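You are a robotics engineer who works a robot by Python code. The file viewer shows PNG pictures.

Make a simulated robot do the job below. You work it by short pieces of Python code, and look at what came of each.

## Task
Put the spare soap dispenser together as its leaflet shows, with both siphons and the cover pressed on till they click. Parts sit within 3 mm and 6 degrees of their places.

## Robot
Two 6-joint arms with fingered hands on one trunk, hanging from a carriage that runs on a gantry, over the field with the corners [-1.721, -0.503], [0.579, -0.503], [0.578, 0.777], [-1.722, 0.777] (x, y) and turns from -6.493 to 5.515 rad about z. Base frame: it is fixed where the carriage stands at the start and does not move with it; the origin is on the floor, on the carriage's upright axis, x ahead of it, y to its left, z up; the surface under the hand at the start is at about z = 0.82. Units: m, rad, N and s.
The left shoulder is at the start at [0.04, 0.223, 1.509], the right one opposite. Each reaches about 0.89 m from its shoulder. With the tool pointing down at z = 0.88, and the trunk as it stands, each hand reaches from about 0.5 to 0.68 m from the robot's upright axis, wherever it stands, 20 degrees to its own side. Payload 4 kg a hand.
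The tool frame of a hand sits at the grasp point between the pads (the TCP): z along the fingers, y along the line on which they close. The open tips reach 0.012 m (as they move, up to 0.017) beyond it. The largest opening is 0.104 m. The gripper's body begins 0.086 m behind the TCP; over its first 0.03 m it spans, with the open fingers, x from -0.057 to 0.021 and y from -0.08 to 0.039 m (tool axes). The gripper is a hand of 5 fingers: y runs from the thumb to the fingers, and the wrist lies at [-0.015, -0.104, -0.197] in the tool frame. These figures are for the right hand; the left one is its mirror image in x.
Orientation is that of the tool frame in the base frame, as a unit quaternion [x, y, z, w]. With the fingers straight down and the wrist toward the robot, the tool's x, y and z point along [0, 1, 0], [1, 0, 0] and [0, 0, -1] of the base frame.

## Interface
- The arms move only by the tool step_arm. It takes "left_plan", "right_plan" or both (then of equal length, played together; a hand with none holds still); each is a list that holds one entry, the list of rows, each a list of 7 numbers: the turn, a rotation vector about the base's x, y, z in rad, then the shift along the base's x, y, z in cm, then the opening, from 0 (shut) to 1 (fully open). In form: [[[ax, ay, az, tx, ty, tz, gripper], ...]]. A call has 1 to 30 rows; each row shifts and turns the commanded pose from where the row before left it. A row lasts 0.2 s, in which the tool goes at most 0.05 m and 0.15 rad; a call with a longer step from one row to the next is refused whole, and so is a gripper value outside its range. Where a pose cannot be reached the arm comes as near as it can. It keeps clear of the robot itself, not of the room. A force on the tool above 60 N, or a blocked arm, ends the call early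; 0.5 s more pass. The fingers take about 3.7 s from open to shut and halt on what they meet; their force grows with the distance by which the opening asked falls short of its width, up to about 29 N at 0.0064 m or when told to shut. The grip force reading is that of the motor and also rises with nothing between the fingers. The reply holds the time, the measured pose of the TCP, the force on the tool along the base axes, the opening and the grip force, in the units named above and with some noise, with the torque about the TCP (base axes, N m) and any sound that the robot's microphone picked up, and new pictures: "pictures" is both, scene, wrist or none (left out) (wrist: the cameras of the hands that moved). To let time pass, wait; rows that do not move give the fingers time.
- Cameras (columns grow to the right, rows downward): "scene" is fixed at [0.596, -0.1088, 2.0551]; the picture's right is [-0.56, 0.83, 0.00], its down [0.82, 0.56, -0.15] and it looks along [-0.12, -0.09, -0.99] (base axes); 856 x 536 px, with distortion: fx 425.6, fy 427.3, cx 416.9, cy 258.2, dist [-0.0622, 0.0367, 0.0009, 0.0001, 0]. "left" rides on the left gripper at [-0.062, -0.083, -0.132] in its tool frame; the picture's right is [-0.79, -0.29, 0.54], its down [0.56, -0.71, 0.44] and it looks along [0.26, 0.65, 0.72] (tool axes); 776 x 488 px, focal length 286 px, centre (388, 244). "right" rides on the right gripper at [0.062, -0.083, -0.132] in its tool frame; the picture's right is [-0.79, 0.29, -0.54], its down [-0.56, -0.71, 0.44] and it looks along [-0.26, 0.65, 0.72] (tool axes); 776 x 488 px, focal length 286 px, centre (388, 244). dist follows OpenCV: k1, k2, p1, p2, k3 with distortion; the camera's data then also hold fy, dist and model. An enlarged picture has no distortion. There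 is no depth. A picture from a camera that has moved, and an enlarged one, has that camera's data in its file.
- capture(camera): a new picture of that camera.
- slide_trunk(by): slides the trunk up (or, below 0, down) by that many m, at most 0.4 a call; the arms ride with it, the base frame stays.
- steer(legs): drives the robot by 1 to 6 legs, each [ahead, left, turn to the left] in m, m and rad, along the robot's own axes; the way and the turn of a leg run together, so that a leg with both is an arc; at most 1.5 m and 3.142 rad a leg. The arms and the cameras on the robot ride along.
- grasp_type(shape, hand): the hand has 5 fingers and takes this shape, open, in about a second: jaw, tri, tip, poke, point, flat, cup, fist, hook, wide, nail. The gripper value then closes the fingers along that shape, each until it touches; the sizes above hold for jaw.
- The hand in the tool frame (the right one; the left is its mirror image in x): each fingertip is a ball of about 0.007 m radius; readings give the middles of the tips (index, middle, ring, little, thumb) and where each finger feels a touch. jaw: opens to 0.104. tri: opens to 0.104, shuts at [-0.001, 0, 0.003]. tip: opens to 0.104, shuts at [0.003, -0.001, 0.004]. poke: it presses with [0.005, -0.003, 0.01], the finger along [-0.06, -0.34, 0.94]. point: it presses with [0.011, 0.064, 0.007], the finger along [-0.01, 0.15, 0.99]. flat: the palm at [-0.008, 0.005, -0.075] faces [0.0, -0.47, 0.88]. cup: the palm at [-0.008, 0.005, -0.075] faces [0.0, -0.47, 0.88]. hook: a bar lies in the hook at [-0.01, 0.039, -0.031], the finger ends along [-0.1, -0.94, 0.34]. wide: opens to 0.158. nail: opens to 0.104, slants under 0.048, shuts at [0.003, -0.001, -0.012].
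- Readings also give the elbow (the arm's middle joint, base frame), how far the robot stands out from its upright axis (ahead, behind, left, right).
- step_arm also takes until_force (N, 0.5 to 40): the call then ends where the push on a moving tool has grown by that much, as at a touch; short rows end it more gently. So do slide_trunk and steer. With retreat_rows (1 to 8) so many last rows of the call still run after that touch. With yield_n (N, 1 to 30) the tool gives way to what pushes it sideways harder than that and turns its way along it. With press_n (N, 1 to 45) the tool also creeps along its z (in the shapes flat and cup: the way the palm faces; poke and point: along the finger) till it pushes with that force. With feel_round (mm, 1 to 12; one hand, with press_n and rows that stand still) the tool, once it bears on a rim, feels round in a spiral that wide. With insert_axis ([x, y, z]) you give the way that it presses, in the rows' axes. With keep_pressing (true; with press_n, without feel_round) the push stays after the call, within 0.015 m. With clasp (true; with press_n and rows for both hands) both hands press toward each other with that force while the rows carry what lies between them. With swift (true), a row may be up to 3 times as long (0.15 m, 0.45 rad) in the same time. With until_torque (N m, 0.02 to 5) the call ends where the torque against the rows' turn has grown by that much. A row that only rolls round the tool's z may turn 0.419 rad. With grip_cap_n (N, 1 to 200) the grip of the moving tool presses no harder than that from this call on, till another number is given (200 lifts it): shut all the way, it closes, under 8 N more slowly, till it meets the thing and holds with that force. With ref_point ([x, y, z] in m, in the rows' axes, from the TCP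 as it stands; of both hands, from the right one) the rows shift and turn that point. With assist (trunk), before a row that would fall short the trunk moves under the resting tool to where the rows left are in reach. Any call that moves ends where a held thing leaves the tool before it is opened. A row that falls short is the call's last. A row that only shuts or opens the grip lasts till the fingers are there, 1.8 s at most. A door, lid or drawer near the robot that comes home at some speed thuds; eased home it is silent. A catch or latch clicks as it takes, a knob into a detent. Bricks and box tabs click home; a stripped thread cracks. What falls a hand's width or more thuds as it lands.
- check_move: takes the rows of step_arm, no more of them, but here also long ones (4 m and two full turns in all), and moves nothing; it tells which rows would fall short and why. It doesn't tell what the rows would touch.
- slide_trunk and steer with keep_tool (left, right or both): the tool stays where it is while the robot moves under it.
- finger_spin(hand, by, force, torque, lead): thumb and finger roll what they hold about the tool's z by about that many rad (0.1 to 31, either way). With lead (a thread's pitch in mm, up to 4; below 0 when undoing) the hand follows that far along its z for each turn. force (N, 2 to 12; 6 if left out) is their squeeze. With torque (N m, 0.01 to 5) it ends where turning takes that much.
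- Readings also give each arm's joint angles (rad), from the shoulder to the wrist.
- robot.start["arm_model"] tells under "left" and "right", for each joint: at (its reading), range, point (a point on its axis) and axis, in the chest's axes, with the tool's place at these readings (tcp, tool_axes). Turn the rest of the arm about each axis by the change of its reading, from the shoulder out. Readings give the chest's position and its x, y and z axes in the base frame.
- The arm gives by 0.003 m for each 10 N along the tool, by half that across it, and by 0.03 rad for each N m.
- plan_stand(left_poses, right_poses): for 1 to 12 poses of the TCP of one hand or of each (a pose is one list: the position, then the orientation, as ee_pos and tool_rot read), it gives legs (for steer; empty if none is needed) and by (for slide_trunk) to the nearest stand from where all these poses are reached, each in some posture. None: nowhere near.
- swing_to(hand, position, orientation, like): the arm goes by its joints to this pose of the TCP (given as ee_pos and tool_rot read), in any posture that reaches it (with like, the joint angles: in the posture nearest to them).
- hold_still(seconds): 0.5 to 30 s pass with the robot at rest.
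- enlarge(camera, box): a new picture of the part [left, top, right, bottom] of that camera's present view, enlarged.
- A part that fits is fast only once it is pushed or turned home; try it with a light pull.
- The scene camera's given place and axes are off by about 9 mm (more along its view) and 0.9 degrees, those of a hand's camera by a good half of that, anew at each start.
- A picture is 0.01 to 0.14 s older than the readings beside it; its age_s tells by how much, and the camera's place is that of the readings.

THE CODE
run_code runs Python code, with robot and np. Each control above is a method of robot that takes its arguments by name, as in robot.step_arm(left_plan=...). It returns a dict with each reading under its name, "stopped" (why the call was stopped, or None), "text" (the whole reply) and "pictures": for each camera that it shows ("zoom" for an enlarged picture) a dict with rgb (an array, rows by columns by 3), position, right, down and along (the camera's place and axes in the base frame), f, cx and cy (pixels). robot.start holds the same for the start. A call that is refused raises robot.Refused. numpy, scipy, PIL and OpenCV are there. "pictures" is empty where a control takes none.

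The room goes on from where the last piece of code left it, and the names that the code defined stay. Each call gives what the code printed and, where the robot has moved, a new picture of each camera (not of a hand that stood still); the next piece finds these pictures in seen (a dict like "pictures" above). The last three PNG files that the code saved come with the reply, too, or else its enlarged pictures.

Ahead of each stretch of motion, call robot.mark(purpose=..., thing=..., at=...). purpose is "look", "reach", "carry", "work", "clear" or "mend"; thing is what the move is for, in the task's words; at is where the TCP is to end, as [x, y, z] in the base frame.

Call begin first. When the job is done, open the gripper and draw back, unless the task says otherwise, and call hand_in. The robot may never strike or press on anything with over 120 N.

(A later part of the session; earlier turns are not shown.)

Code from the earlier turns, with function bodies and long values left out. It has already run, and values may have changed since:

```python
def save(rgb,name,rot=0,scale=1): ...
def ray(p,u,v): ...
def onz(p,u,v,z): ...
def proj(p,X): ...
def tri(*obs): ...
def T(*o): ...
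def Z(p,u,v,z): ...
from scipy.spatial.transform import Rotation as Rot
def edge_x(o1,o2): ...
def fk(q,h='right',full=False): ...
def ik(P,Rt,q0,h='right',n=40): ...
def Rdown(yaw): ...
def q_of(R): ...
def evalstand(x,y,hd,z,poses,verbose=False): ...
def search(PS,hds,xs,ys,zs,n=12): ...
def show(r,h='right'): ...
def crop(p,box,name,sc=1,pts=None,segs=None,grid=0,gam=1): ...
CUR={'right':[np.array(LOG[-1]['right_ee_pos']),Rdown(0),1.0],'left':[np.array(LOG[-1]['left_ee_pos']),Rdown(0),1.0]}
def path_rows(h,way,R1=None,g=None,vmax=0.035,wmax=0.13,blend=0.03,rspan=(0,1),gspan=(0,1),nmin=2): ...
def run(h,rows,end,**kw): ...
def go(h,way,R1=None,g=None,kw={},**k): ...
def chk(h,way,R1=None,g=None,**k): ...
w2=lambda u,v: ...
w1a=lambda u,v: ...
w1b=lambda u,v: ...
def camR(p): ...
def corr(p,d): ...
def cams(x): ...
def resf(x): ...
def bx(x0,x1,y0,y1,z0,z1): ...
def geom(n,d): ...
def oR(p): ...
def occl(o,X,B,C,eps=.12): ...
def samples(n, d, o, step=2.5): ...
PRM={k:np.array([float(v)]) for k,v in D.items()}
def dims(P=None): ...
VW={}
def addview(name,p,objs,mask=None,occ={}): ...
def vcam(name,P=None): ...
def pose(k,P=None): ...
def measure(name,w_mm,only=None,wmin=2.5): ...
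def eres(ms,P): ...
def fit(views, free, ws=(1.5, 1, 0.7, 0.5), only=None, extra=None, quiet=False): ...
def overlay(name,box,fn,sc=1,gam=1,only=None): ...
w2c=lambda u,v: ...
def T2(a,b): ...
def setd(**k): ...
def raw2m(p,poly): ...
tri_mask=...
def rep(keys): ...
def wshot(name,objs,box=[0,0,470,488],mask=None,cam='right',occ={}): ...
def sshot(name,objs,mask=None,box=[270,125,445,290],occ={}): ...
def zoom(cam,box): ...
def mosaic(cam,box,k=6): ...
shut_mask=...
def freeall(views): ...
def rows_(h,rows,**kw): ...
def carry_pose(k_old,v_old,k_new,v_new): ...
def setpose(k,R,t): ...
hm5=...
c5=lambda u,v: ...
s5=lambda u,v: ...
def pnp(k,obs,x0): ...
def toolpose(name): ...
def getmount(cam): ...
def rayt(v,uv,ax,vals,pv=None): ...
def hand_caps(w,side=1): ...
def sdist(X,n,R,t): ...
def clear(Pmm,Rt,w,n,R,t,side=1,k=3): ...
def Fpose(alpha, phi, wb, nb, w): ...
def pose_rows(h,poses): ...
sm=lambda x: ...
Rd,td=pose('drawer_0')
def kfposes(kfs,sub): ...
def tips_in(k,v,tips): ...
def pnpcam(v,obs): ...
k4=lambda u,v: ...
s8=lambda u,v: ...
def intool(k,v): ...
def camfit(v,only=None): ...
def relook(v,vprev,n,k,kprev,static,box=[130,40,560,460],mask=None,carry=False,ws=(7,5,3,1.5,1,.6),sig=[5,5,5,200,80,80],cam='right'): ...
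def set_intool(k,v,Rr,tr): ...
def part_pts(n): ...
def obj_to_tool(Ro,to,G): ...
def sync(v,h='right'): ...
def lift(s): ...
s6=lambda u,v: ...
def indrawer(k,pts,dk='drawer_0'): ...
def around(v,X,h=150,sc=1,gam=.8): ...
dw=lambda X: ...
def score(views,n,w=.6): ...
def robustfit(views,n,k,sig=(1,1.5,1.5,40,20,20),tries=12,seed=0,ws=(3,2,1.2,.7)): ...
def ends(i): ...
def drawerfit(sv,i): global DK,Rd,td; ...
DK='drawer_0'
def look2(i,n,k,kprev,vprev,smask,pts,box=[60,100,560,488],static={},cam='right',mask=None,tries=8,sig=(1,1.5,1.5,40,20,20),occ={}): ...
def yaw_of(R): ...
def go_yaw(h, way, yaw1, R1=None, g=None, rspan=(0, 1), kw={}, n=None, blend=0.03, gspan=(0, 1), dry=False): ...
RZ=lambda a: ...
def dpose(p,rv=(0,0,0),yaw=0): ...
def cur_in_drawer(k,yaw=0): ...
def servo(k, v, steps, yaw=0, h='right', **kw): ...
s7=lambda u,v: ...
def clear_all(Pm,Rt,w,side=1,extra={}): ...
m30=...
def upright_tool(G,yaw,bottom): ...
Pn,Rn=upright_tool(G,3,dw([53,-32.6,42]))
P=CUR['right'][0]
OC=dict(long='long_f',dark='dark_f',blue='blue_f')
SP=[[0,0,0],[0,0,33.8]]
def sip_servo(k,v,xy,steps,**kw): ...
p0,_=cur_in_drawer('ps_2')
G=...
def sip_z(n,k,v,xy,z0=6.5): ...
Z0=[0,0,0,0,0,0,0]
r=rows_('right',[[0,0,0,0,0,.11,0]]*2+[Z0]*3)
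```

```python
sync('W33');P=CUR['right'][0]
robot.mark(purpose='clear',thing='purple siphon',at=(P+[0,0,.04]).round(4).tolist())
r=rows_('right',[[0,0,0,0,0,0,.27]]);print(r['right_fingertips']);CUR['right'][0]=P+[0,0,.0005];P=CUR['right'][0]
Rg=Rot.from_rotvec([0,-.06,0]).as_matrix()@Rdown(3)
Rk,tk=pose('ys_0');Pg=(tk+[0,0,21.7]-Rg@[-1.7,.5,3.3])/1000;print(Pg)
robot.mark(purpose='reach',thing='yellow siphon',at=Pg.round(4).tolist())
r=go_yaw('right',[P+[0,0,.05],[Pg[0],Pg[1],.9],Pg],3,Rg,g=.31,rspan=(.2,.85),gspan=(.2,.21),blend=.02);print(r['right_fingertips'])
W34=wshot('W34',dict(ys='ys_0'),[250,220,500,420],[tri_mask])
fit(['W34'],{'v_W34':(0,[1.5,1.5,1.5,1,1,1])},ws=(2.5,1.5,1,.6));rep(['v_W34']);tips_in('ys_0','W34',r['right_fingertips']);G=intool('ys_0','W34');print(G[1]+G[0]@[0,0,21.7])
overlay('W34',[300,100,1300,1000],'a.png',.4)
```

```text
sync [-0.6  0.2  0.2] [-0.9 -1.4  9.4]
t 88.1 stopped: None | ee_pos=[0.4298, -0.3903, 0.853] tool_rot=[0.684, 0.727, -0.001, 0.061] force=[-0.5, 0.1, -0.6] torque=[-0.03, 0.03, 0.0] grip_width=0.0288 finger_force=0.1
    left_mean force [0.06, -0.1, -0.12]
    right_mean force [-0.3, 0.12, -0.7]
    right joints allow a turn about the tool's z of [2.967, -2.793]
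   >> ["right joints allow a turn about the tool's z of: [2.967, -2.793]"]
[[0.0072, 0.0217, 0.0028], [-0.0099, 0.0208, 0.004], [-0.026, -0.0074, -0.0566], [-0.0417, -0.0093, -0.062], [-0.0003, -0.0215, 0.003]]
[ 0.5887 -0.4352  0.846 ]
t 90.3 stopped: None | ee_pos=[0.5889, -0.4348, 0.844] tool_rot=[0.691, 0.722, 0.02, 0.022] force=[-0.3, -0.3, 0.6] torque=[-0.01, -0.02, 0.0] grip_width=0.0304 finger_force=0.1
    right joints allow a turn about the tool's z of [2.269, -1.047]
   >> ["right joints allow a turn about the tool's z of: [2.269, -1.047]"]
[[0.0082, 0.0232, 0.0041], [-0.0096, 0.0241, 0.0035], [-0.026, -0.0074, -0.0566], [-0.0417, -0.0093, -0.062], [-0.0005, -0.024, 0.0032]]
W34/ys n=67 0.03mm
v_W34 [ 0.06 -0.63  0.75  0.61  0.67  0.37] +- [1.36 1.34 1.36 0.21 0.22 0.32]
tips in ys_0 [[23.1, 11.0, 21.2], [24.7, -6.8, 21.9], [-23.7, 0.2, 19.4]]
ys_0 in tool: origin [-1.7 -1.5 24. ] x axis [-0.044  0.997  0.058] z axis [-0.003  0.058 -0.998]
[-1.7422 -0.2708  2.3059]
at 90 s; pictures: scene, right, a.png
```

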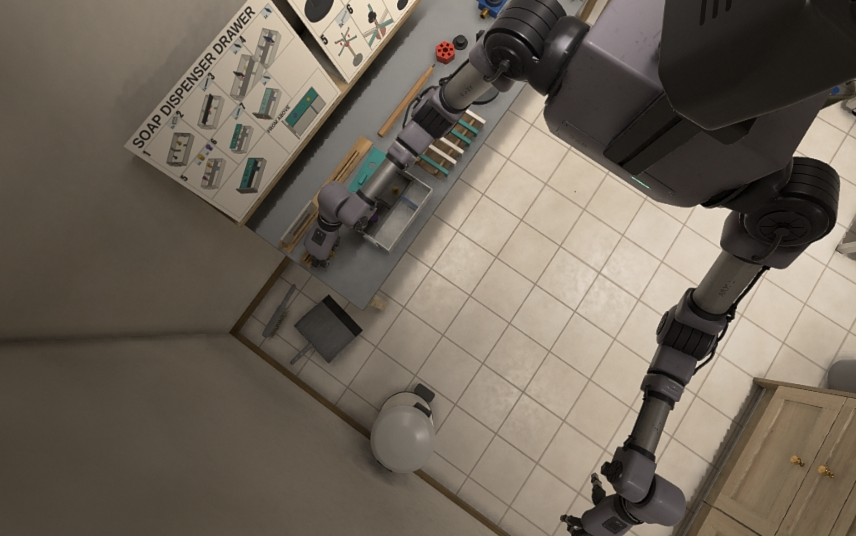

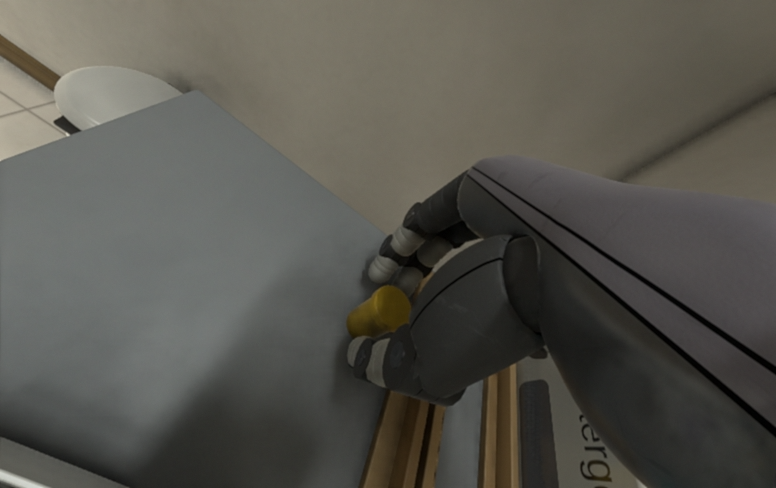

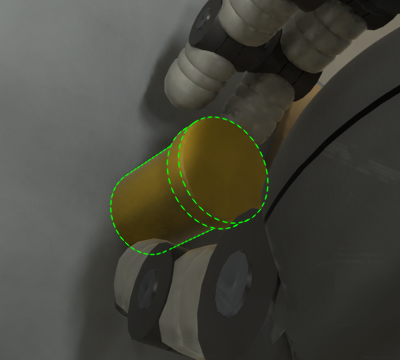

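```python
sync('W34')
r=rows_('right',[[0,0,0,-.04,0,.12,.27],[0,0,0,0,0,0,0]],grip_cap_n=5);print(r['right_fingertips'])
PRM['ys_1']=PRM['ys_0'].copy()
W35=wshot('W35',dict(ys='ys_1'),[250,220,500,420],m30)
PRM['v_W35']=PRM['v_W34'].copy()
robustfit(['W35'],'ys','ys_1',sig=(.7,.7,.7,40,40,0),tries=8);G=intool('ys_1','W35');rep(['ys_1']);tips_in('ys_1','W35',r['right_fingertips'])
overlay('W35',[400,250,1100,900],'a.png',.7,gam=.7)
```

```text
sync [ 0.8  0.1 -0.9] [ 0.4  2.  -8.7]
t 92.2 stopped: None | ee_pos=[0.588, -0.4338, 0.8458] tool_rot=[0.692, 0.722, 0.019, 0.023] force=[0.1, -0.4, 0.4] torque=[-0.01, 0.0, 0.0] grip_width=0.0125 finger_force=4.0
    right_touch [[0.0049, 0.0083, 0.0032], [-0.0069, 0.01, 0.0045], None, None, [-0.0016, -0.0091, 0.0022]]
    right joints allow a turn about the tool's z of [2.269, -1.047]
   >> ["right joints allow a turn about the tool's z of: [2.269, -1.047]"]
[[0.0067, 0.0131, 0.0055], [-0.0098, 0.0153, 0.0041], [-0.026, -0.007, -0.0599], [-0.0418, -0.0097, -0.0656], [0.0, -0.015, 0.0015]]
scores [40, 40, 40, 40, 40, 29, 29, 29]
W35/ys n=55 0.03mm
ys_1 in tool: origin [-2.1 -1.  25. ] x axis [-0.043  0.997  0.062] z axis [ 0.004  0.063 -0.998]
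ys_1 [ 590.62 -438.43   -0.23   -9.52    2.66    0.  ] +- [0.22 0.13 0.37 2.26 4.65 0.  ]
tips in ys_1 [[12.4, 9.3, 20.3], [15.3, -7.1, 21.8], [-15.5, 1.4, 22.5]]
at 92 s; pictures: scene, right, a.png
```

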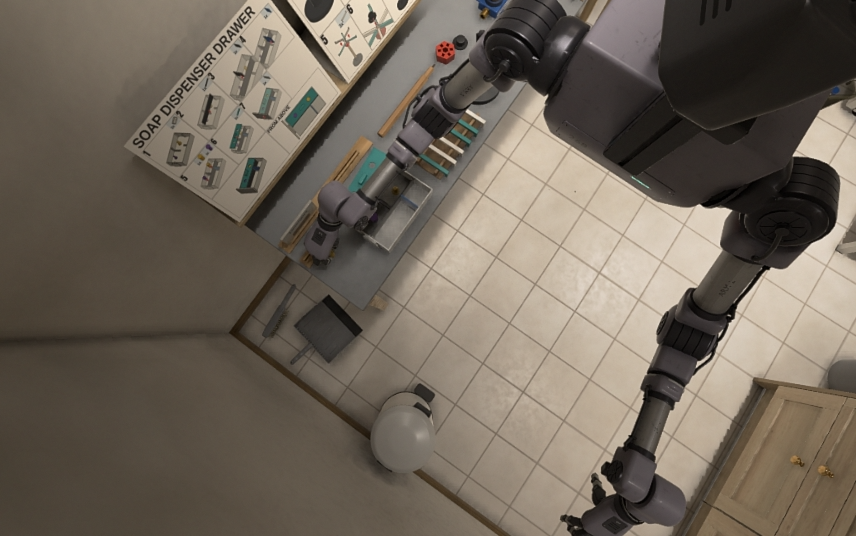

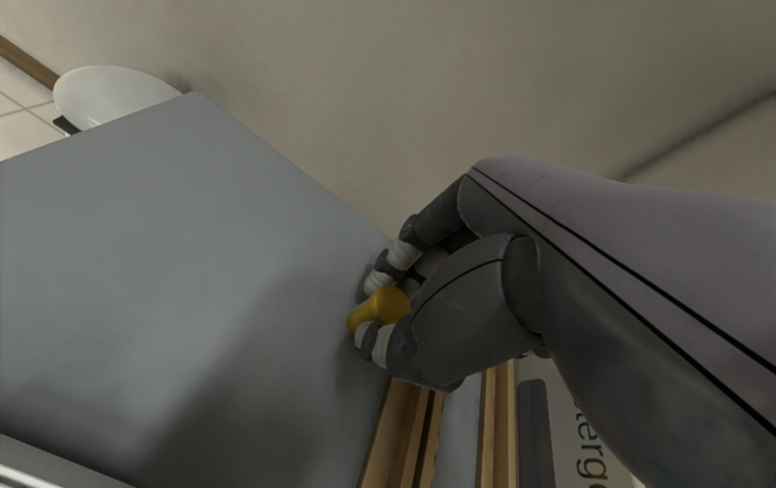

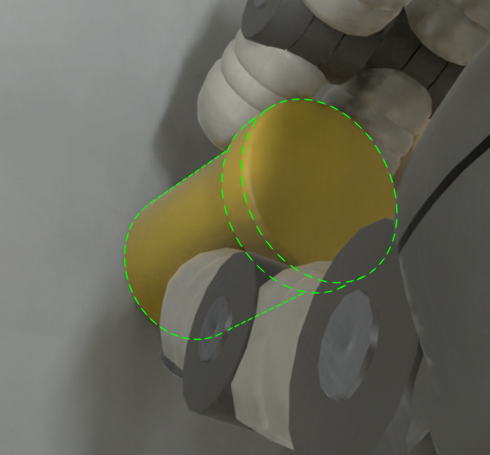

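```python
CUR['right'][1]=toolpose('W35')[0]
Pn,Rn=upright_tool(G,3,dw([-53,-32.6,42]));P=CUR['right'][0]
print(clear_all(Pn*1000-[0,0,36.5],Rn,13),clear_all(Pn*1000-[0,0,36.5],Rn,27))
robot.mark(purpose='carry',thing='yellow siphon',at=(Pn-[0,0,.036]).round(4).tolist())
r=go('right',[P+[0,0,.066],Pn+[0,0,.024],Pn],Rn,rspan=(.1,.9),blend=.025,vmax=.03);print(r['right_fingertips'])
W36=wshot('W36',dict(drawer=DK,ys='ys_2'),[130,100,500,488],m30,occ=OC)
S36=sshot('S36',dict(drawer=DK,ys='ys_2'),occ=OC)
carry_pose('ys_1','W35','ys_2','W36');camfit('W36',['drawer']);carry_pose('ys_1','W35','ys_2','W36')
robustfit(['W36'],'ys','ys_2',sig=(.4,.4,.4,20,20,0),tries=5);G=intool('ys_2','W36');indrawer('ys_2',SP,DK);tips_in('ys_2','W36',r['right_fingertips'])
setpose('ps_f',*dpose([53,-32.6,6]))
for v in('W36','S36'):VW[v]['objs']['ps']='ps_f'
overlay('S36',[550,280,900,650],'b.png',2);save(around('W36',dw([-25,-32,55]),400,1),'a.png')
```

```text
[(2.0, 'thD', 'drawer'), (3.4, 'idx', 'drawer'), (8.7, 'idx', 'long')] [(5.4, 'midM', 'dark'), (7.2, 'ringM', 'drawer'), (7.2, 'ringP', 'drawer')]
t 95.3 stopped: None | ee_pos=[0.3224, -0.3917, 0.8901] tool_rot=[0.687, 0.726, 0.023, 0.019] force=[0.0, 0.7, 0.3] torque=[0.02, 0.01, 0.02] grip_width=0.0135 finger_force=4.5
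    right_touch [[0.0048, 0.0078, 0.0033], [-0.0074, 0.0098, 0.0035], None, None, [-0.001, -0.0096, 0.0027]]
    right joints allow a turn about the tool's z of [2.793, -2.793]
   >> ["right joints allow a turn about the tool's z of: [2.793, -2.793]"]
[[0.0063, 0.0121, 0.0038], [-0.0097, 0.0148, 0.0041], [-0.0262, -0.0051, -0.0644], [-0.0427, -0.0077, -0.0688], [0.0, -0.015, 0.0015]]
W36/drawer n=418 0.07mm
v_W36 [ 0.58  2.32 -0.31  0.03  0.06 -0.84] +- [0.47 0.73 0.63 0.16 0.12 0.05]
scores [38, 38, 38, 38, 29]
W36/ys n=55 0.02mm
ys_2 in tool: origin [-1.7 -1.1 25.3] x axis [-0.043  0.997  0.07 ] z axis [-0.021  0.07  -0.997]
ys_2 in drawer: [[-53.35, -32.14, 43.95], [-53.01, -32.97, 77.73]] rot [24.5  9.9 10.6]
tips in ys_2 [[11.3, 8.9, 22.2], [14.7, -6.9, 22.4], [-15.6, 1.5, 22.7]]
at 95 s; pictures: scene, right, b.png, a.png
```

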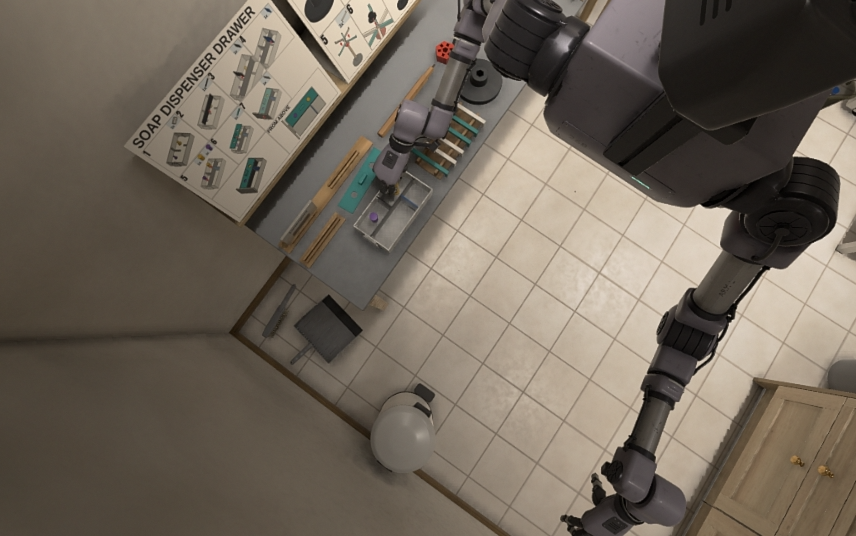

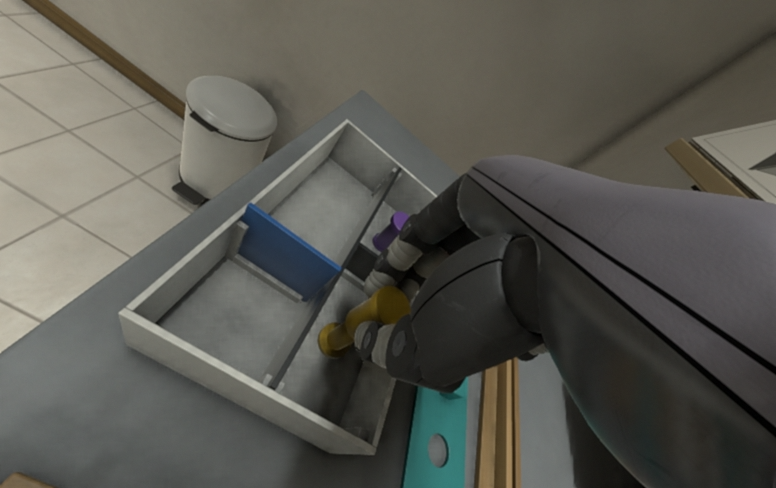

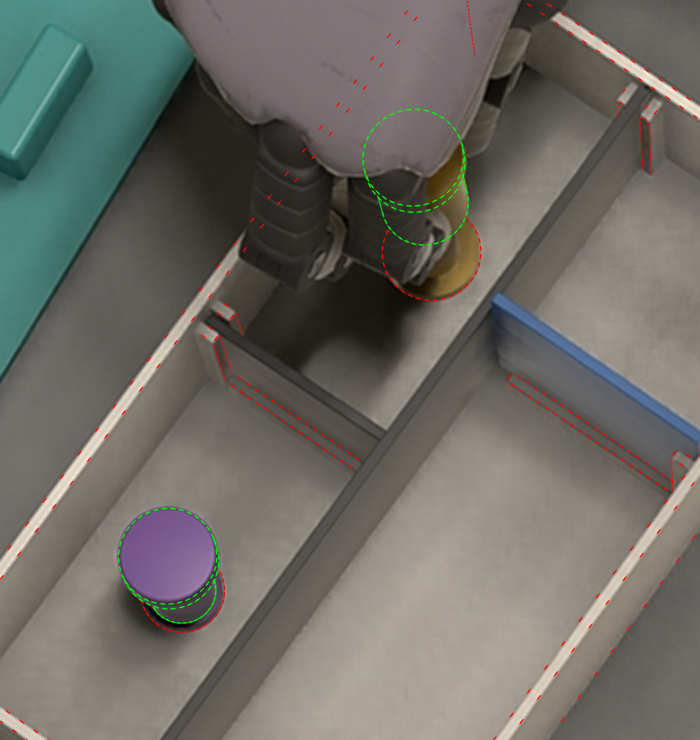

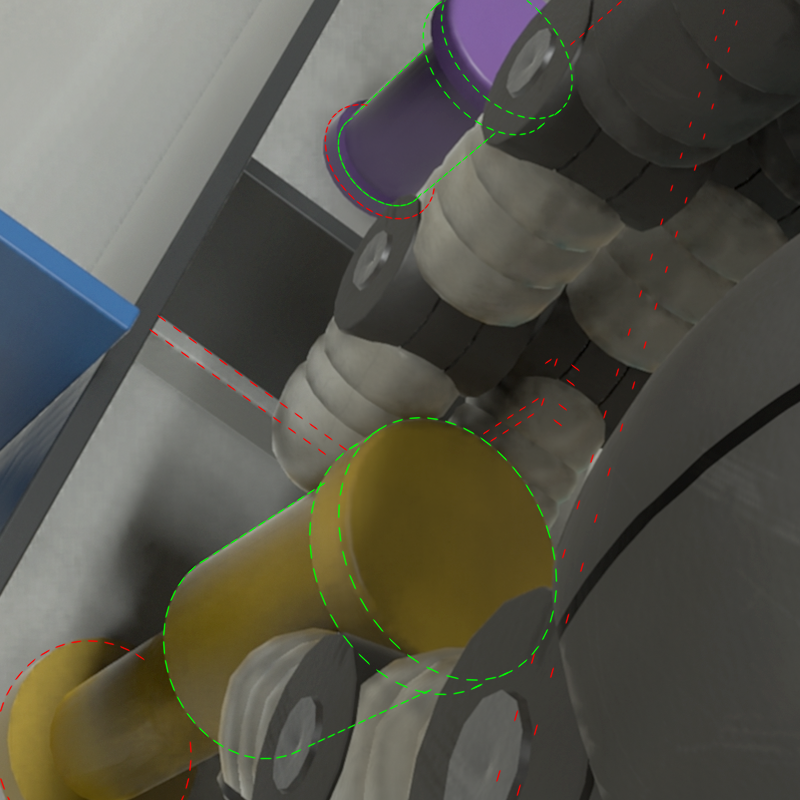

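```python
fit(['W36','S36'],{'ps_f':[1,1,2,30,30,0]},ws=(1,.6),only=['ps']);indrawer('ps_f',SP,DK)
r=sip_servo('ys_2','W36',[-53,-32.55],[(.6,42),(1,39),(1,36),(1,33.5),(1,31),(1,27.5),(1,23),(1,18.5),(1,14.5),(1,11.5),(1,9),(1,7),(1,5.5),(1,4.5)],until_force=5)
print(r['right_fingertips'])
W37=wshot('W37',dict(drawer=DK,ys='ys_3'),[60,60,500,488],m30,occ=OC)
carry_pose('ys_2','W36','ys_3','W37');camfit('W37',['drawer']);carry_pose('ys_2','W36','ys_3','W37');indrawer('ys_3',SP,DK)
robustfit(['W37'],'ys','ys_3',sig=(.4,.4,.6,20,20,0),tries=5);G=intool('ys_3','W37');indrawer('ys_3',SP,DK)
save(around('W37',pose('ys_3')[1]+[0,0,15],300,.8),'a.png')
```

```text
W36/ps n=42 0.08mm; S36/ps n=78 0.18mm
ps_f in drawer: [[53.28, -32.35, 8.06], [52.76, -32.59, 41.85]] rot [  6.9 -15.6  -0. ]
sync [-0.2  0.   2.3] [-0.3  1.8  4.3]
ys_2 in tool: origin [-1.7 -1.1 25.3] x axis [-0.043  0.997  0.07 ] z axis [-0.021  0.07  -0.997]
t 98.6 stopped: stopped in row 14 (right hand): the force on the tool changed by as much as was asked; the commanded pose now lies on the row's line, as far along as the tool got | ee_pos=[0.323, -0.3932, 0.8538] tool_rot=[0.686, 0.726, 0.021, 0.031] force=[-0.3, 0.7, 2.6] torque=[0.03, 0.0, -0.03] grip_width=0.0143 finger_force=4.7
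    right_touch [[0.0045, 0.0081, 0.0041], [-0.0056, 0.0102, 0.004], None, None, [-0.0008, -0.01, 0.0028]]
    right joints allow a turn about the tool's z of [0.0, 0.0]
    heard snap
    stopped in row 14 (right hand) the force on the tool changed by as much as was asked; the commanded pose now lies on the row's line, as far along as the tool got
   >> ["right joints allow a turn about the tool's z of: [0.0, 0.0]", 'heard: snap', "stopped in row 14 (right hand): the force on the tool changed by as much as was asked; the commanded pose now lies on the row's line, as far along as the tool got"]
[[0.0063, 0.0121, 0.0038], [-0.0096, 0.0145, 0.0034], [-0.0262, -0.0051, -0.0644], [-0.0427, -0.0077, -0.0688], [0.0, -0.015, 0.0015]]
W37/drawer n=388 0.07mm
v_W37 [-1.88 -1.39  0.39 -0.06  0.1  -0.03] +- [0.4  0.7  0.62 0.13 0.09 0.04]
ys_3 in drawer: [[-52.91, -32.51, 7.31], [-53.01, -32.71, 41.11]] rot [ 5.8 -3.  11.4]
scores [37, 37, 37, 37, 37]
W37/ys n=55 0.06mm
ys_3 in tool: origin [ 0.  -3.9 22. ] x axis [-0.041  0.992  0.119] z axis [-0.039  0.118 -0.992]
ys_3 in drawer: [[-55.98, -30.94, 10.36], [-54.42, -31.67, 44.12]] rot [21.9 46.2 11.4]
at 99 s; pictures: scene, right, a.png
```

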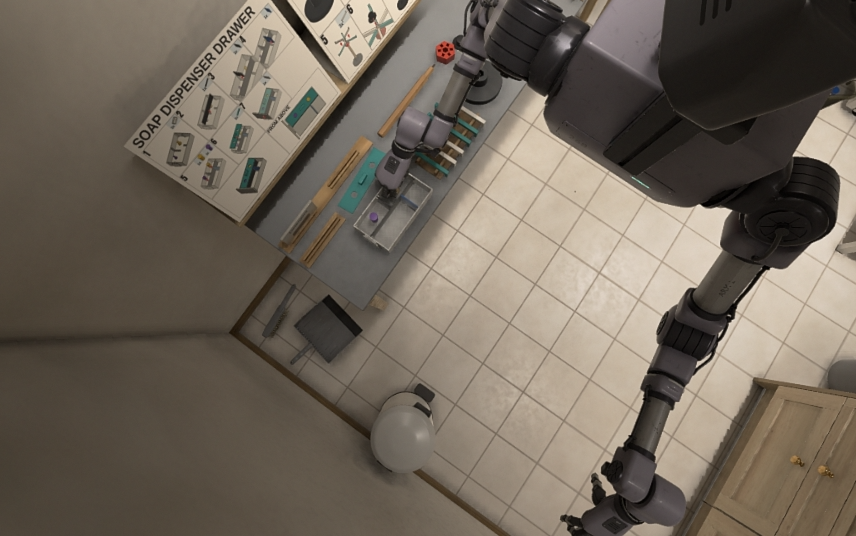

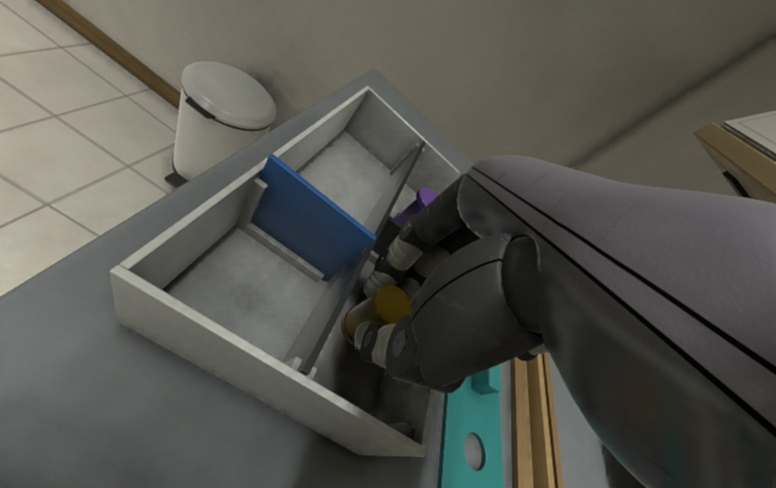

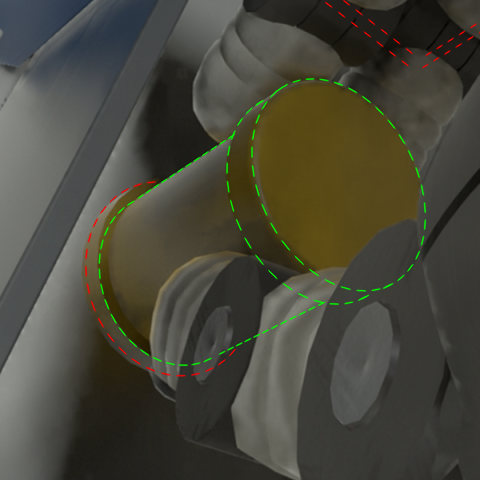

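```python
robot.mark(purpose='work',thing='yellow siphon',at=(CUR['right'][0]).round(4).tolist())
r=rows_('right',[[0,0,0,0,0,-.1,0]]*2+[Z0]*2,until_force=8)
W38=wshot('W38',dict(drawer=DK,ys='ys_4'),[60,60,500,488],m30,occ=OC);PRM['ys_4']=PRM['ys_3'].copy()
camfit('W38',['drawer']);fit(['W38'],{'ys_4':[0,0,3,0,0,0]},ws=(1.5,1,.6),only=['ys']);indrawer('ys_4',SP,DK);print(toolpose('W37')[1],toolpose('W38')[1])
setpose('ys_f',*dpose([-53,-32.55,8]));VW['W38']['objs']['ys']='ys_f'
save(around('W38',pose('ys_f')[1]+[0,0,15],300,.9,gam=.6),'a.png')
```

```text
t 99.5 stopped: None | ee_pos=[0.3231, -0.3917, 0.8522] tool_rot=[0.686, 0.727, 0.021, 0.031] force=[-0.6, 0.2, 4.9] torque=[0.0, 0.03, -0.04] grip_width=0.0143 finger_force=4.7
    left_mean force [0.01, -0.12, 0.47]
    right_mean force [-0.74, 0.71, 5.46]
    right_touch [[0.0037, 0.0075, 0.0037], [-0.0062, 0.0097, 0.0032], None, None, [-0.0004, -0.0099, 0.0029]]
    right joints allow a turn about the tool's z of [0.0, 0.0]
   >> ["right joints allow a turn about the tool's z of: [0.0, 0.0]"]
W38/drawer n=389 0.07mm
v_W38 [-2.21  0.26  1.79  0.36  1.11  0.37] +- [0.41 0.69 0.62 0.13 0.09 0.04]
W38/ys n=54 0.07mm
ys_4 in drawer: [[-55.98, -30.94, 10.36], [-54.42, -31.67, 44.12]] rot [21.9 46.2 11.4]
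[ 0.3232 -0.3921  0.8536] [ 0.3232 -0.3921  0.853 ]
at 100 s; pictures: scene, a.png
```

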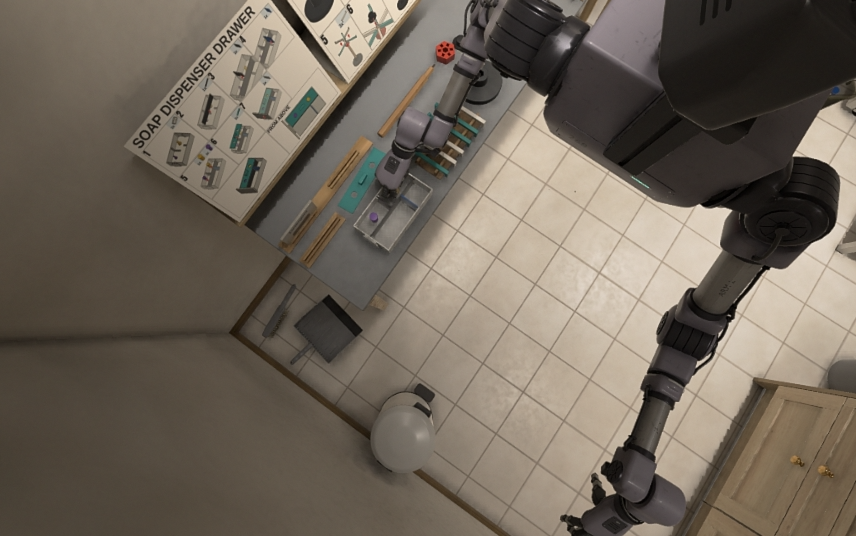

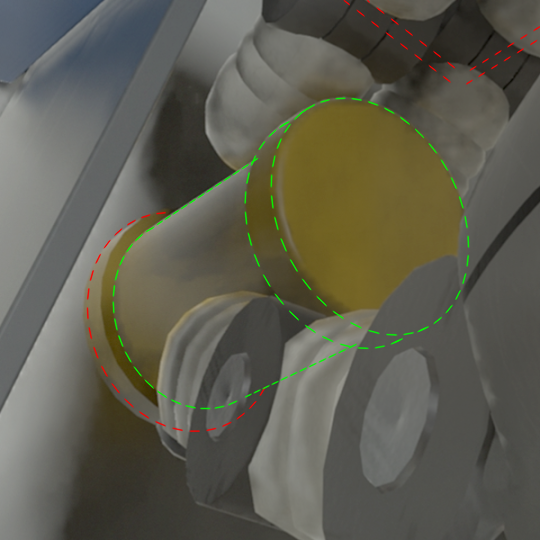

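```python
r=rows_('right',[[0,0,0,0,0,.13,0]]*3+[Z0]*3)
W39=wshot('W39',dict(drawer=DK,ys='ys_5'),[60,60,500,488],m30,occ=OC);PRM['ys_5']=PRM['ys_4'].copy()
camfit('W39',['drawer']);fit(['W39'],{'ys_5':[0,0,3,0,0,0]},ws=(1.5,1,.6),only=['ys']);indrawer('ys_5',SP,DK);print(toolpose('W39')[1])
if r['right_mean force'][2]<-.7 and abs(PRM['ys_5'][2]-PRM['ys_4'][2])<.5:
    sync('W39');P=CUR['right'][0]
    robot.mark(purpose='clear',thing='yellow siphon',at=(P+[0,0,.04]).round(4).tolist())
    r=rows_('right',[[0,0,0,0,0,0,.26]]);CUR['right'][0]=P+[0,0,.0005];P=CUR['right'][0]
    Rk,tk=pose('cover_0');yc=np.degrees(PRM['cover_0'][5]/1000)
    Rg=Rdown(-90+yc)@Rot.from_rotvec([-.05,0,0]).as_matrix()
    Pg=(tk+[0,0,13.3]-Rg@[-1,-.8,3.5])/1000;print(Pg,Rg[:,2])
    robot.mark(purpose='reach',thing='cover',at=Pg.round(4).tolist())
    r=go_yaw('right',[P+[0,0,.055],[Pg[0],Pg[1],.9],Pg],-90+yc,Rg,g=.24,rspan=(.15,.8),gspan=(.4,.41),blend=.02);print(r['right_fingertips'])
    W40=wshot('W40',dict(cover='cover_0'),[100,150,560,488],[tri_mask])
    fit(['W40'],{'v_W40':(0,[2,2,2,1.5,1.5,1.5])},ws=(2.5,1.5,1,.6));rep(['v_W40']);tips_in('cover_0','W40',r['right_fingertips']);G=intool('cover_0','W40')
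save(np.zeros((8,8,3)),'a.png')
```

```text
t 100.8 stopped: None | ee_pos=[0.3214, -0.392, 0.8536] tool_rot=[0.686, 0.727, 0.021, 0.031] force=[-0.8, -0.5, -2.3] torque=[0.03, 0.05, -0.03] grip_width=0.014 finger_force=5.0
    left_mean force [-0.28, -0.4, -0.11]
    right_mean force [-0.25, -0.35, -2.27]
    right_touch [[0.0046, 0.0091, 0.0029], [-0.0061, 0.0096, 0.0025], None, None, [-0.0007, -0.0103, 0.0024]]
    right joints allow a turn about the tool's z of [0.0, 0.0]
   >> ["right joints allow a turn about the tool's z of: [0.0, 0.0]"]
W39/drawer n=387 0.07mm
v_W39 [-0.68  0.78  0.45  0.03 -1.42  0.74] +- [0.41 0.68 0.6  0.12 0.09 0.04]
W39/ys n=56 0.06mm
ys_5 in drawer: [[-55.98, -30.94, 10.4], [-54.42, -31.67, 44.15]] rot [21.9 46.2 11.4]
[ 0.3231 -0.3919  0.8544]
sync [ 0.1  1.3 -1.3] [ 4.7 -1.9  0.5]
t 102.4 stopped: None | ee_pos=[0.3232, -0.3928, 0.8556] tool_rot=[0.687, 0.726, 0.02, 0.032] force=[-0.9, -0.5, -0.2] torque=[0.03, -0.01, -0.02] grip_width=0.0264 finger_force=0.0
    left_mean force [-0.03, 0.0, 0.03]
    right_mean force [-0.14, 0.0, -0.75]
    right joints allow a turn about the tool's z of [0.0, 0.0]
   >> ["right joints allow a turn about the tool's z of: [0.0, 0.0]"]
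[ 0.3521 -0.4965  0.8378] [ 0.0048 -0.0498 -0.9988]
t 106.5 stopped: None | ee_pos=[0.3522, -0.4961, 0.8392] tool_rot=[0.999, 0.046, 0.001, 0.025] force=[-0.1, -0.2, 0.0] torque=[0.02, 0.01, -0.04] grip_width=0.0251 finger_force=0.1
    right joints allow a turn about the tool's z of [1.571, -1.222]
   >> ["right joints allow a turn about the tool's z of: [1.571, -1.222]"]
[[0.0058, 0.021, 0.0041], [-0.0103, 0.0196, 0.0039], [-0.0257, -0.0066, -0.0554], [-0.0409, -0.0096, -0.0612], [0.0, -0.0216, 0.0029]]
W40/cover n=160 0.04mm
v_W40 [ 0.27  0.07  1.49  0.55  0.21 -0.99] +- [1.25 1.22 0.5  0.21 0.21 0.09]
tips in cover_0 [[6.5, -21.7, 13.9], [-9.6, -20.2, 14.1], [0.7, 21.0, 12.9]]
cover_0 in tool: origin [-0.7 -1.3 16.9] x axis [ 1.    -0.001 -0.001] z axis [-0.001  0.051 -0.999]
at 106 s; pictures: scene, right, a.png
```

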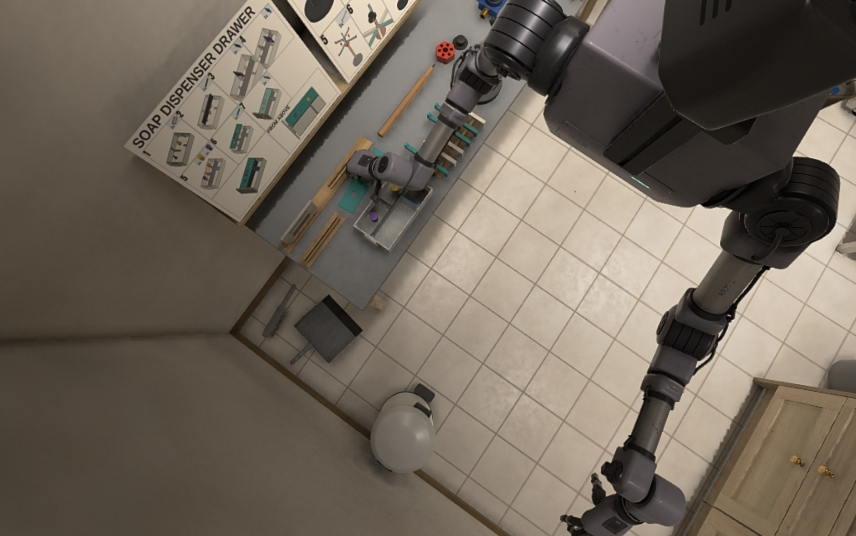

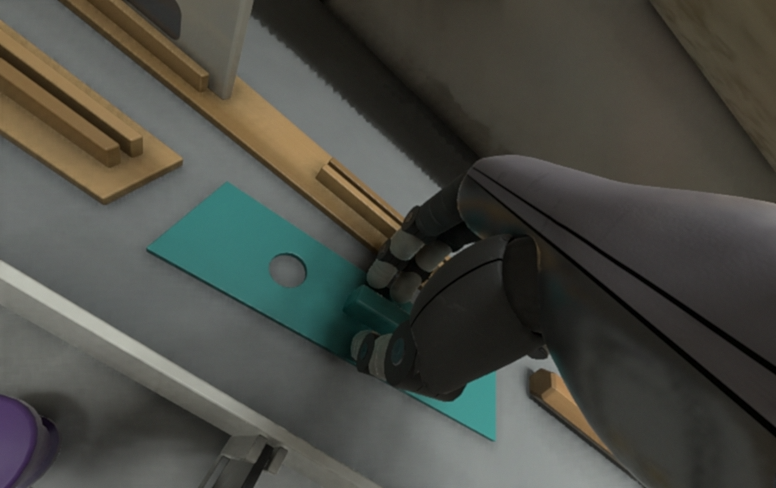

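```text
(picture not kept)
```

```python
sync('W40')
r=rows_('right',[[0,0,0,0.03,0,-.14,.21],[0,0,0,0,0,0,0]],grip_cap_n=5);print(r['right_fingertips'])
ok=r.get('right_touch') and r['right_touch'][4] is not None and r['right_finger_force']>3
if ok:
    robot.mark(purpose='carry',thing='cover',at=[0.378,-0.394,0.882])
    r=go('right',[CUR['right'][0]+[0,0.004,.04]],vmax=.016);print(r['right_fingertips'])
    W41=wshot('W41',dict(cover='cover_1',drawer=DK,front='front_0'),[0,60,560,488],[tri_mask,shut_mask],occ=OC)
    carry_pose('cover_0','W40','cover_1','W41');camfit('W41',['drawer','front']);carry_pose('cover_0','W40','cover_1','W41')
    robustfit(['W41'],'cover','cover_1',sig=(.5,.7,.7,30,20,25),tries=10);G=intool('cover_1','W41');rep(['cover_1']);tips_in('cover_1','W41',r['right_fingertips'])
    overlay('W41',[500,500,3200,2500],'a.png',.35)
```

```text
sync [-0.3  0.1  0.1] [-1.5  1.1 -1. ]
t 108.4 stopped: None | ee_pos=[0.3522, -0.496, 0.837] tool_rot=[0.999, 0.046, 0.001, 0.025] force=[0.7, 0.2, 0.5] torque=[0.0, 0.01, -0.04] grip_width=0.0105 finger_force=5.5
    right_touch [[0.006, 0.0051, 0.0041], [-0.0095, 0.0057, 0.0029], None, None, [0.0006, -0.0081, 0.0036]]
    right joints allow a turn about the tool's z of [1.571, -1.222]
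   >> ["right joints allow a turn about the tool's z of: [1.571, -1.222]"]
[[0.0057, 0.0097, 0.004], [-0.0095, 0.0115, 0.0028], [-0.0258, -0.0064, -0.0595], [-0.0423, -0.0098, -0.0662], [0.0003, -0.0124, 0.0037]]
t 109.7 stopped: None | ee_pos=[0.3509, -0.4928, 0.8764] tool_rot=[0.999, 0.046, 0.001, 0.025] force=[-1.1, 0.1, -0.4] torque=[-0.02, -0.03, 0.0] grip_width=0.0093 finger_force=5.0
    right_touch [[0.0067, 0.0042, 0.0037], [-0.0102, 0.0049, 0.0034], None, None, [0.0007, -0.0068, 0.0024]]
    right joints allow a turn about the tool's z of [1.571, -1.396]
   >> ["right joints allow a turn about the tool's z of: [1.571, -1.396]"]
[[0.0057, 0.0097, 0.004], [-0.0095, 0.0115, 0.0028], [-0.0264, -0.0055, -0.0637], [-0.0428, -0.0078, -0.0687], [0.0003, -0.0124, 0.0037]]
W41/drawer n=78 0.09mm; W41/front n=20 0.05mm
v_W41 [-2.7   1.38  1.07 -1.4  -0.42  1.31] +- [1.45 1.83 1.35 0.24 0.29 0.33]
scores [72, 72, 72, 72, 72, 72, 72, 70, 68, 65]
W41/cover n=131 0.04mm
cover_1 in tool: origin [-1.1 -1.3 16.1] x axis [1.    0.003 0.03 ] z axis [ 0.029  0.043 -0.999]
cover_1 [ 350.84 -491.76   37.43   -7.83   32.14   87.07] +- [0.03 0.05 0.07 3.   0.92 0.59]
tips in cover_1 [[6.4, -10.5, 12.7], [-8.8, -12.3, 13.6], [1.0, 11.6, 11.9]]
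at 110 s; pictures: scene, right, a.png
```

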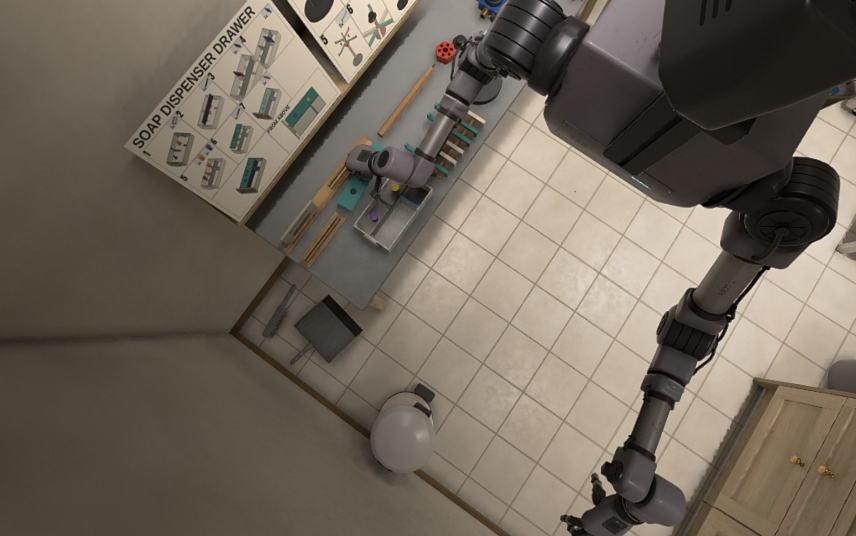

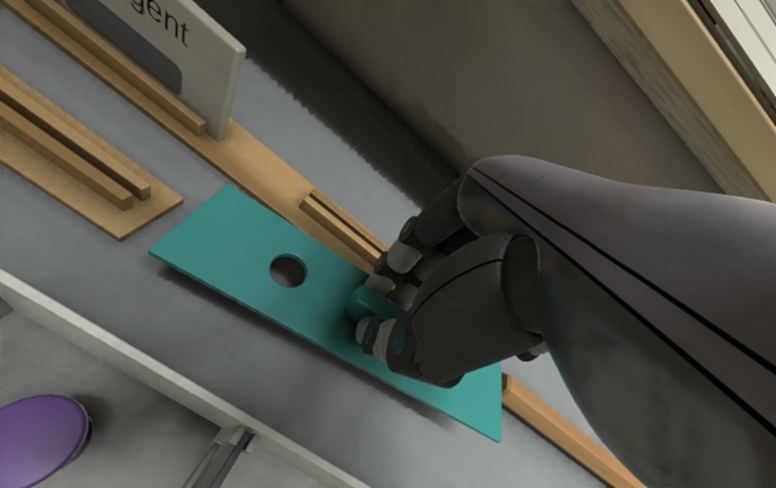

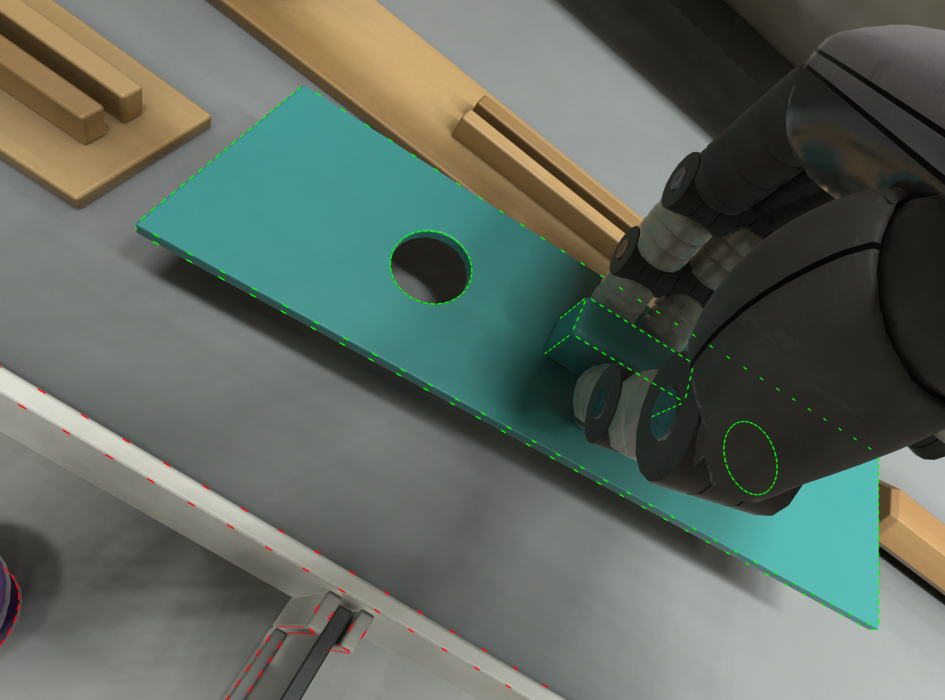

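```python
S41=sshot('S41',dict(drawer=DK,ps='ps_f',ys='ys_f',dark='dark_f',long='long_f',blue='blue_f'))
overlay('S41',[500,280,900,700],'b.png',1.6)
sync('W41')
Pn,Rn=obj_to_tool(*dpose([0,-32.8,55.5]),G);P=CUR['right'][0]
r=go('right',[P+[0,0,.032],Pn+[0,-.003,.013],Pn],Rn,rspan=(0,.7),blend=.02,vmax=.022);print(r['right_fingertips'])
cov_mask=[tri_mask,shut_mask]
CP=[[106.2,26.3,0],[106.2,-26.3,0],[-106.2,26.3,0],[-106.2,-26.3,0]]
m42=[[(u-50,v-38) for u,v in hm5[0]],[(u-35,v-25) for u,v in hm5[0]]]
G=look2(42,'cover','cover_2','cover_1','W41',m42,CP,box=[0,100,560,488],mask=cov_mask,occ=OC,sig=(.5,.7,.7,20,20,20),tries=6)
overlay('S42',[490,230,1020,800],'a.png',1.4)
```

```text
sync [-0.1  0.2 -2. ] [ 0.4  1.5 -2.6]
t 111.7 stopped: None | ee_pos=[0.3768, -0.3955, 0.8948] tool_rot=[1.0, 0.005, 0.013, 0.02] force=[0.6, -0.2, -0.8] torque=[-0.02, 0.0, 0.0] grip_width=0.0093 finger_force=5.2
    right_touch [[0.0058, 0.0051, 0.0043], [-0.0094, 0.005, 0.0032], None, None, [-0.0002, -0.0077, 0.0037]]
    right joints allow a turn about the tool's z of [1.047, -4.014]
   >> ["right joints allow a turn about the tool's z of: [1.047, -4.014]"]
[[0.0057, 0.0097, 0.004], [-0.0095, 0.0115, 0.0028], [-0.0264, -0.0055, -0.0637], [-0.0428, -0.0078, -0.0687], [0.0003, -0.0124, 0.0037]]
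drawer moved [-0.62 -0.65  0.    0.    0.    1.25]
W42/drawer n=174 0.09mm
v_W42 [ 1.37  2.17 -0.1  -0.6  -0.33 -0.92] +- [0.84 1.2  0.53 0.26 0.15 0.09]
scores [149, 149, 149, 149, 149, 149]
W42/cover n=131 0.05mm; S42/cover n=160 0.18mm
cover_2 in drawer: [[106.99, -5.28, 57.64], [107.22, -57.88, 57.31], [-105.4, -6.21, 58.46], [-105.18, -58.81, 58.13]] rot [6.3 3.9 4.3]
cover_2 in tool: origin [-1.1 -1.3 16. ] x axis [1.    0.004 0.03 ] z axis [ 0.03   0.048 -0.998]
at 112 s; pictures: scene, right, b.png, a.png
```

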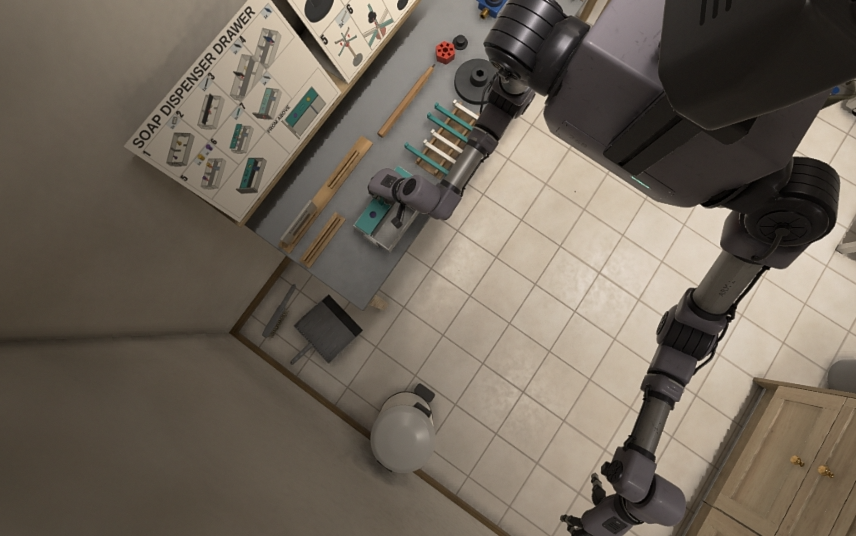

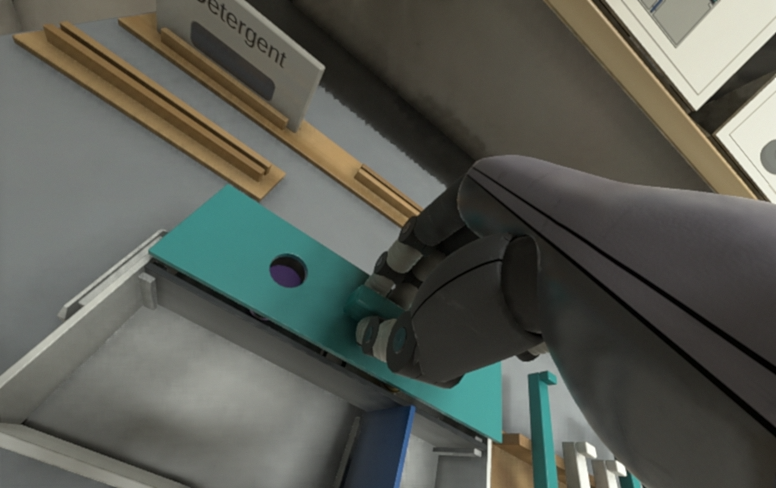

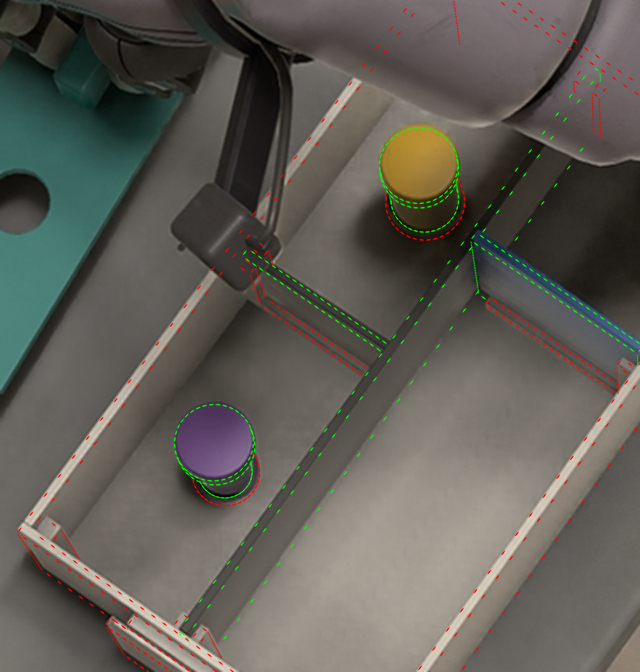

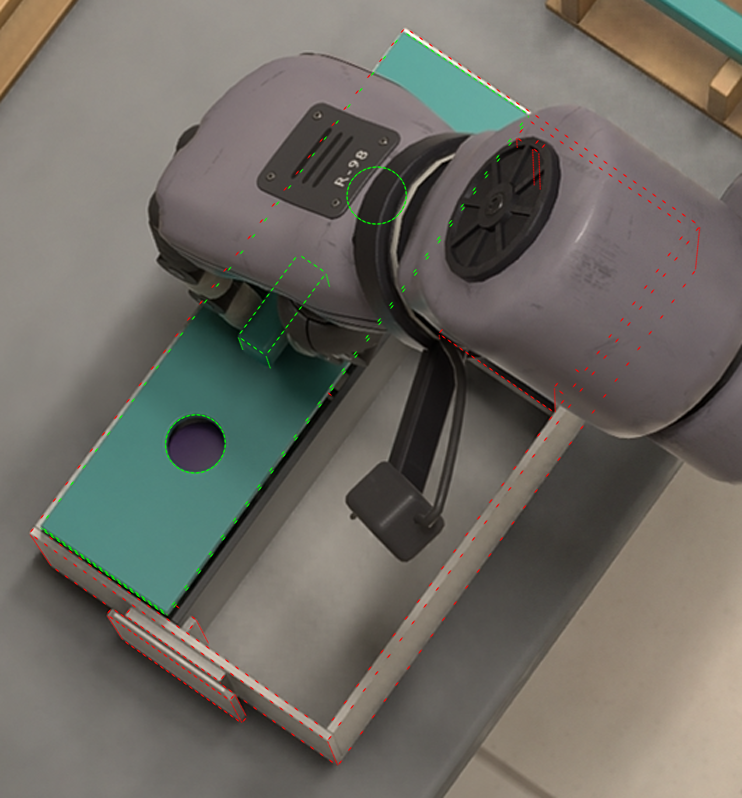

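```python
TGT=([0,-32.65],[0,0,0])
r=servo('cover_2','W42',[(.5,56.3),(1,53.8),(1,51.6)],0,until_force=2.5)
G=look2(43,'cover','cover_3','cover_2','W42',m42,CP,box=[0,100,560,488],mask=cov_mask,occ=OC,sig=(.3,.3,.3,10,10,10),tries=3)
save(np.zeros((8,8,3)),'a.png')
```

```text
sync [0.1 0.3 2.3] [2.  3.1 4.1]
cover_2 in tool: origin [-1.1 -1.3 16. ] x axis [1.    0.004 0.03 ] z axis [ 0.03   0.048 -0.998]
t 112.6 stopped: None | ee_pos=[0.3761, -0.3955, 0.8886] tool_rot=[1.0, 0.002, 0.016, 0.023] force=[-0.1, 0.1, 0.5] torque=[-0.01, 0.0, -0.01] grip_width=0.0097 finger_force=5.1
    right_touch [[0.0061, 0.0052, 0.0027], [-0.0102, 0.0045, 0.0044], None, None, [0.0001, -0.0065, 0.0029]]
    right joints allow a turn about the tool's z of [1.222, -4.189]
   >> ["right joints allow a turn about the tool's z of: [1.222, -4.189]"]
drawer moved [-0.62 -0.64  0.    0.    0.    1.02]
W43/drawer n=171 0.09mm
v_W43 [ 1.53  0.74 -1.3  -0.21 -0.41 -0.76] +- [0.91 1.16 0.49 0.24 0.16 0.09]
scores [149, 149, 149]
W43/cover n=130 0.06mm; S43/cover n=158 0.12mm
cover_3 in drawer: [[106.19, -6.43, 52.99], [106.19, -59.03, 53.08], [-106.21, -6.43, 51.62], [-106.21, -59.03, 51.7]] rot [-1.6 -6.5  0. ]
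cover_3 in tool: origin [-1.  -1.4 16. ] x axis [ 1.    -0.     0.024] z axis [ 0.024  0.046 -0.999]
at 113 s; pictures: scene, right, a.png
```

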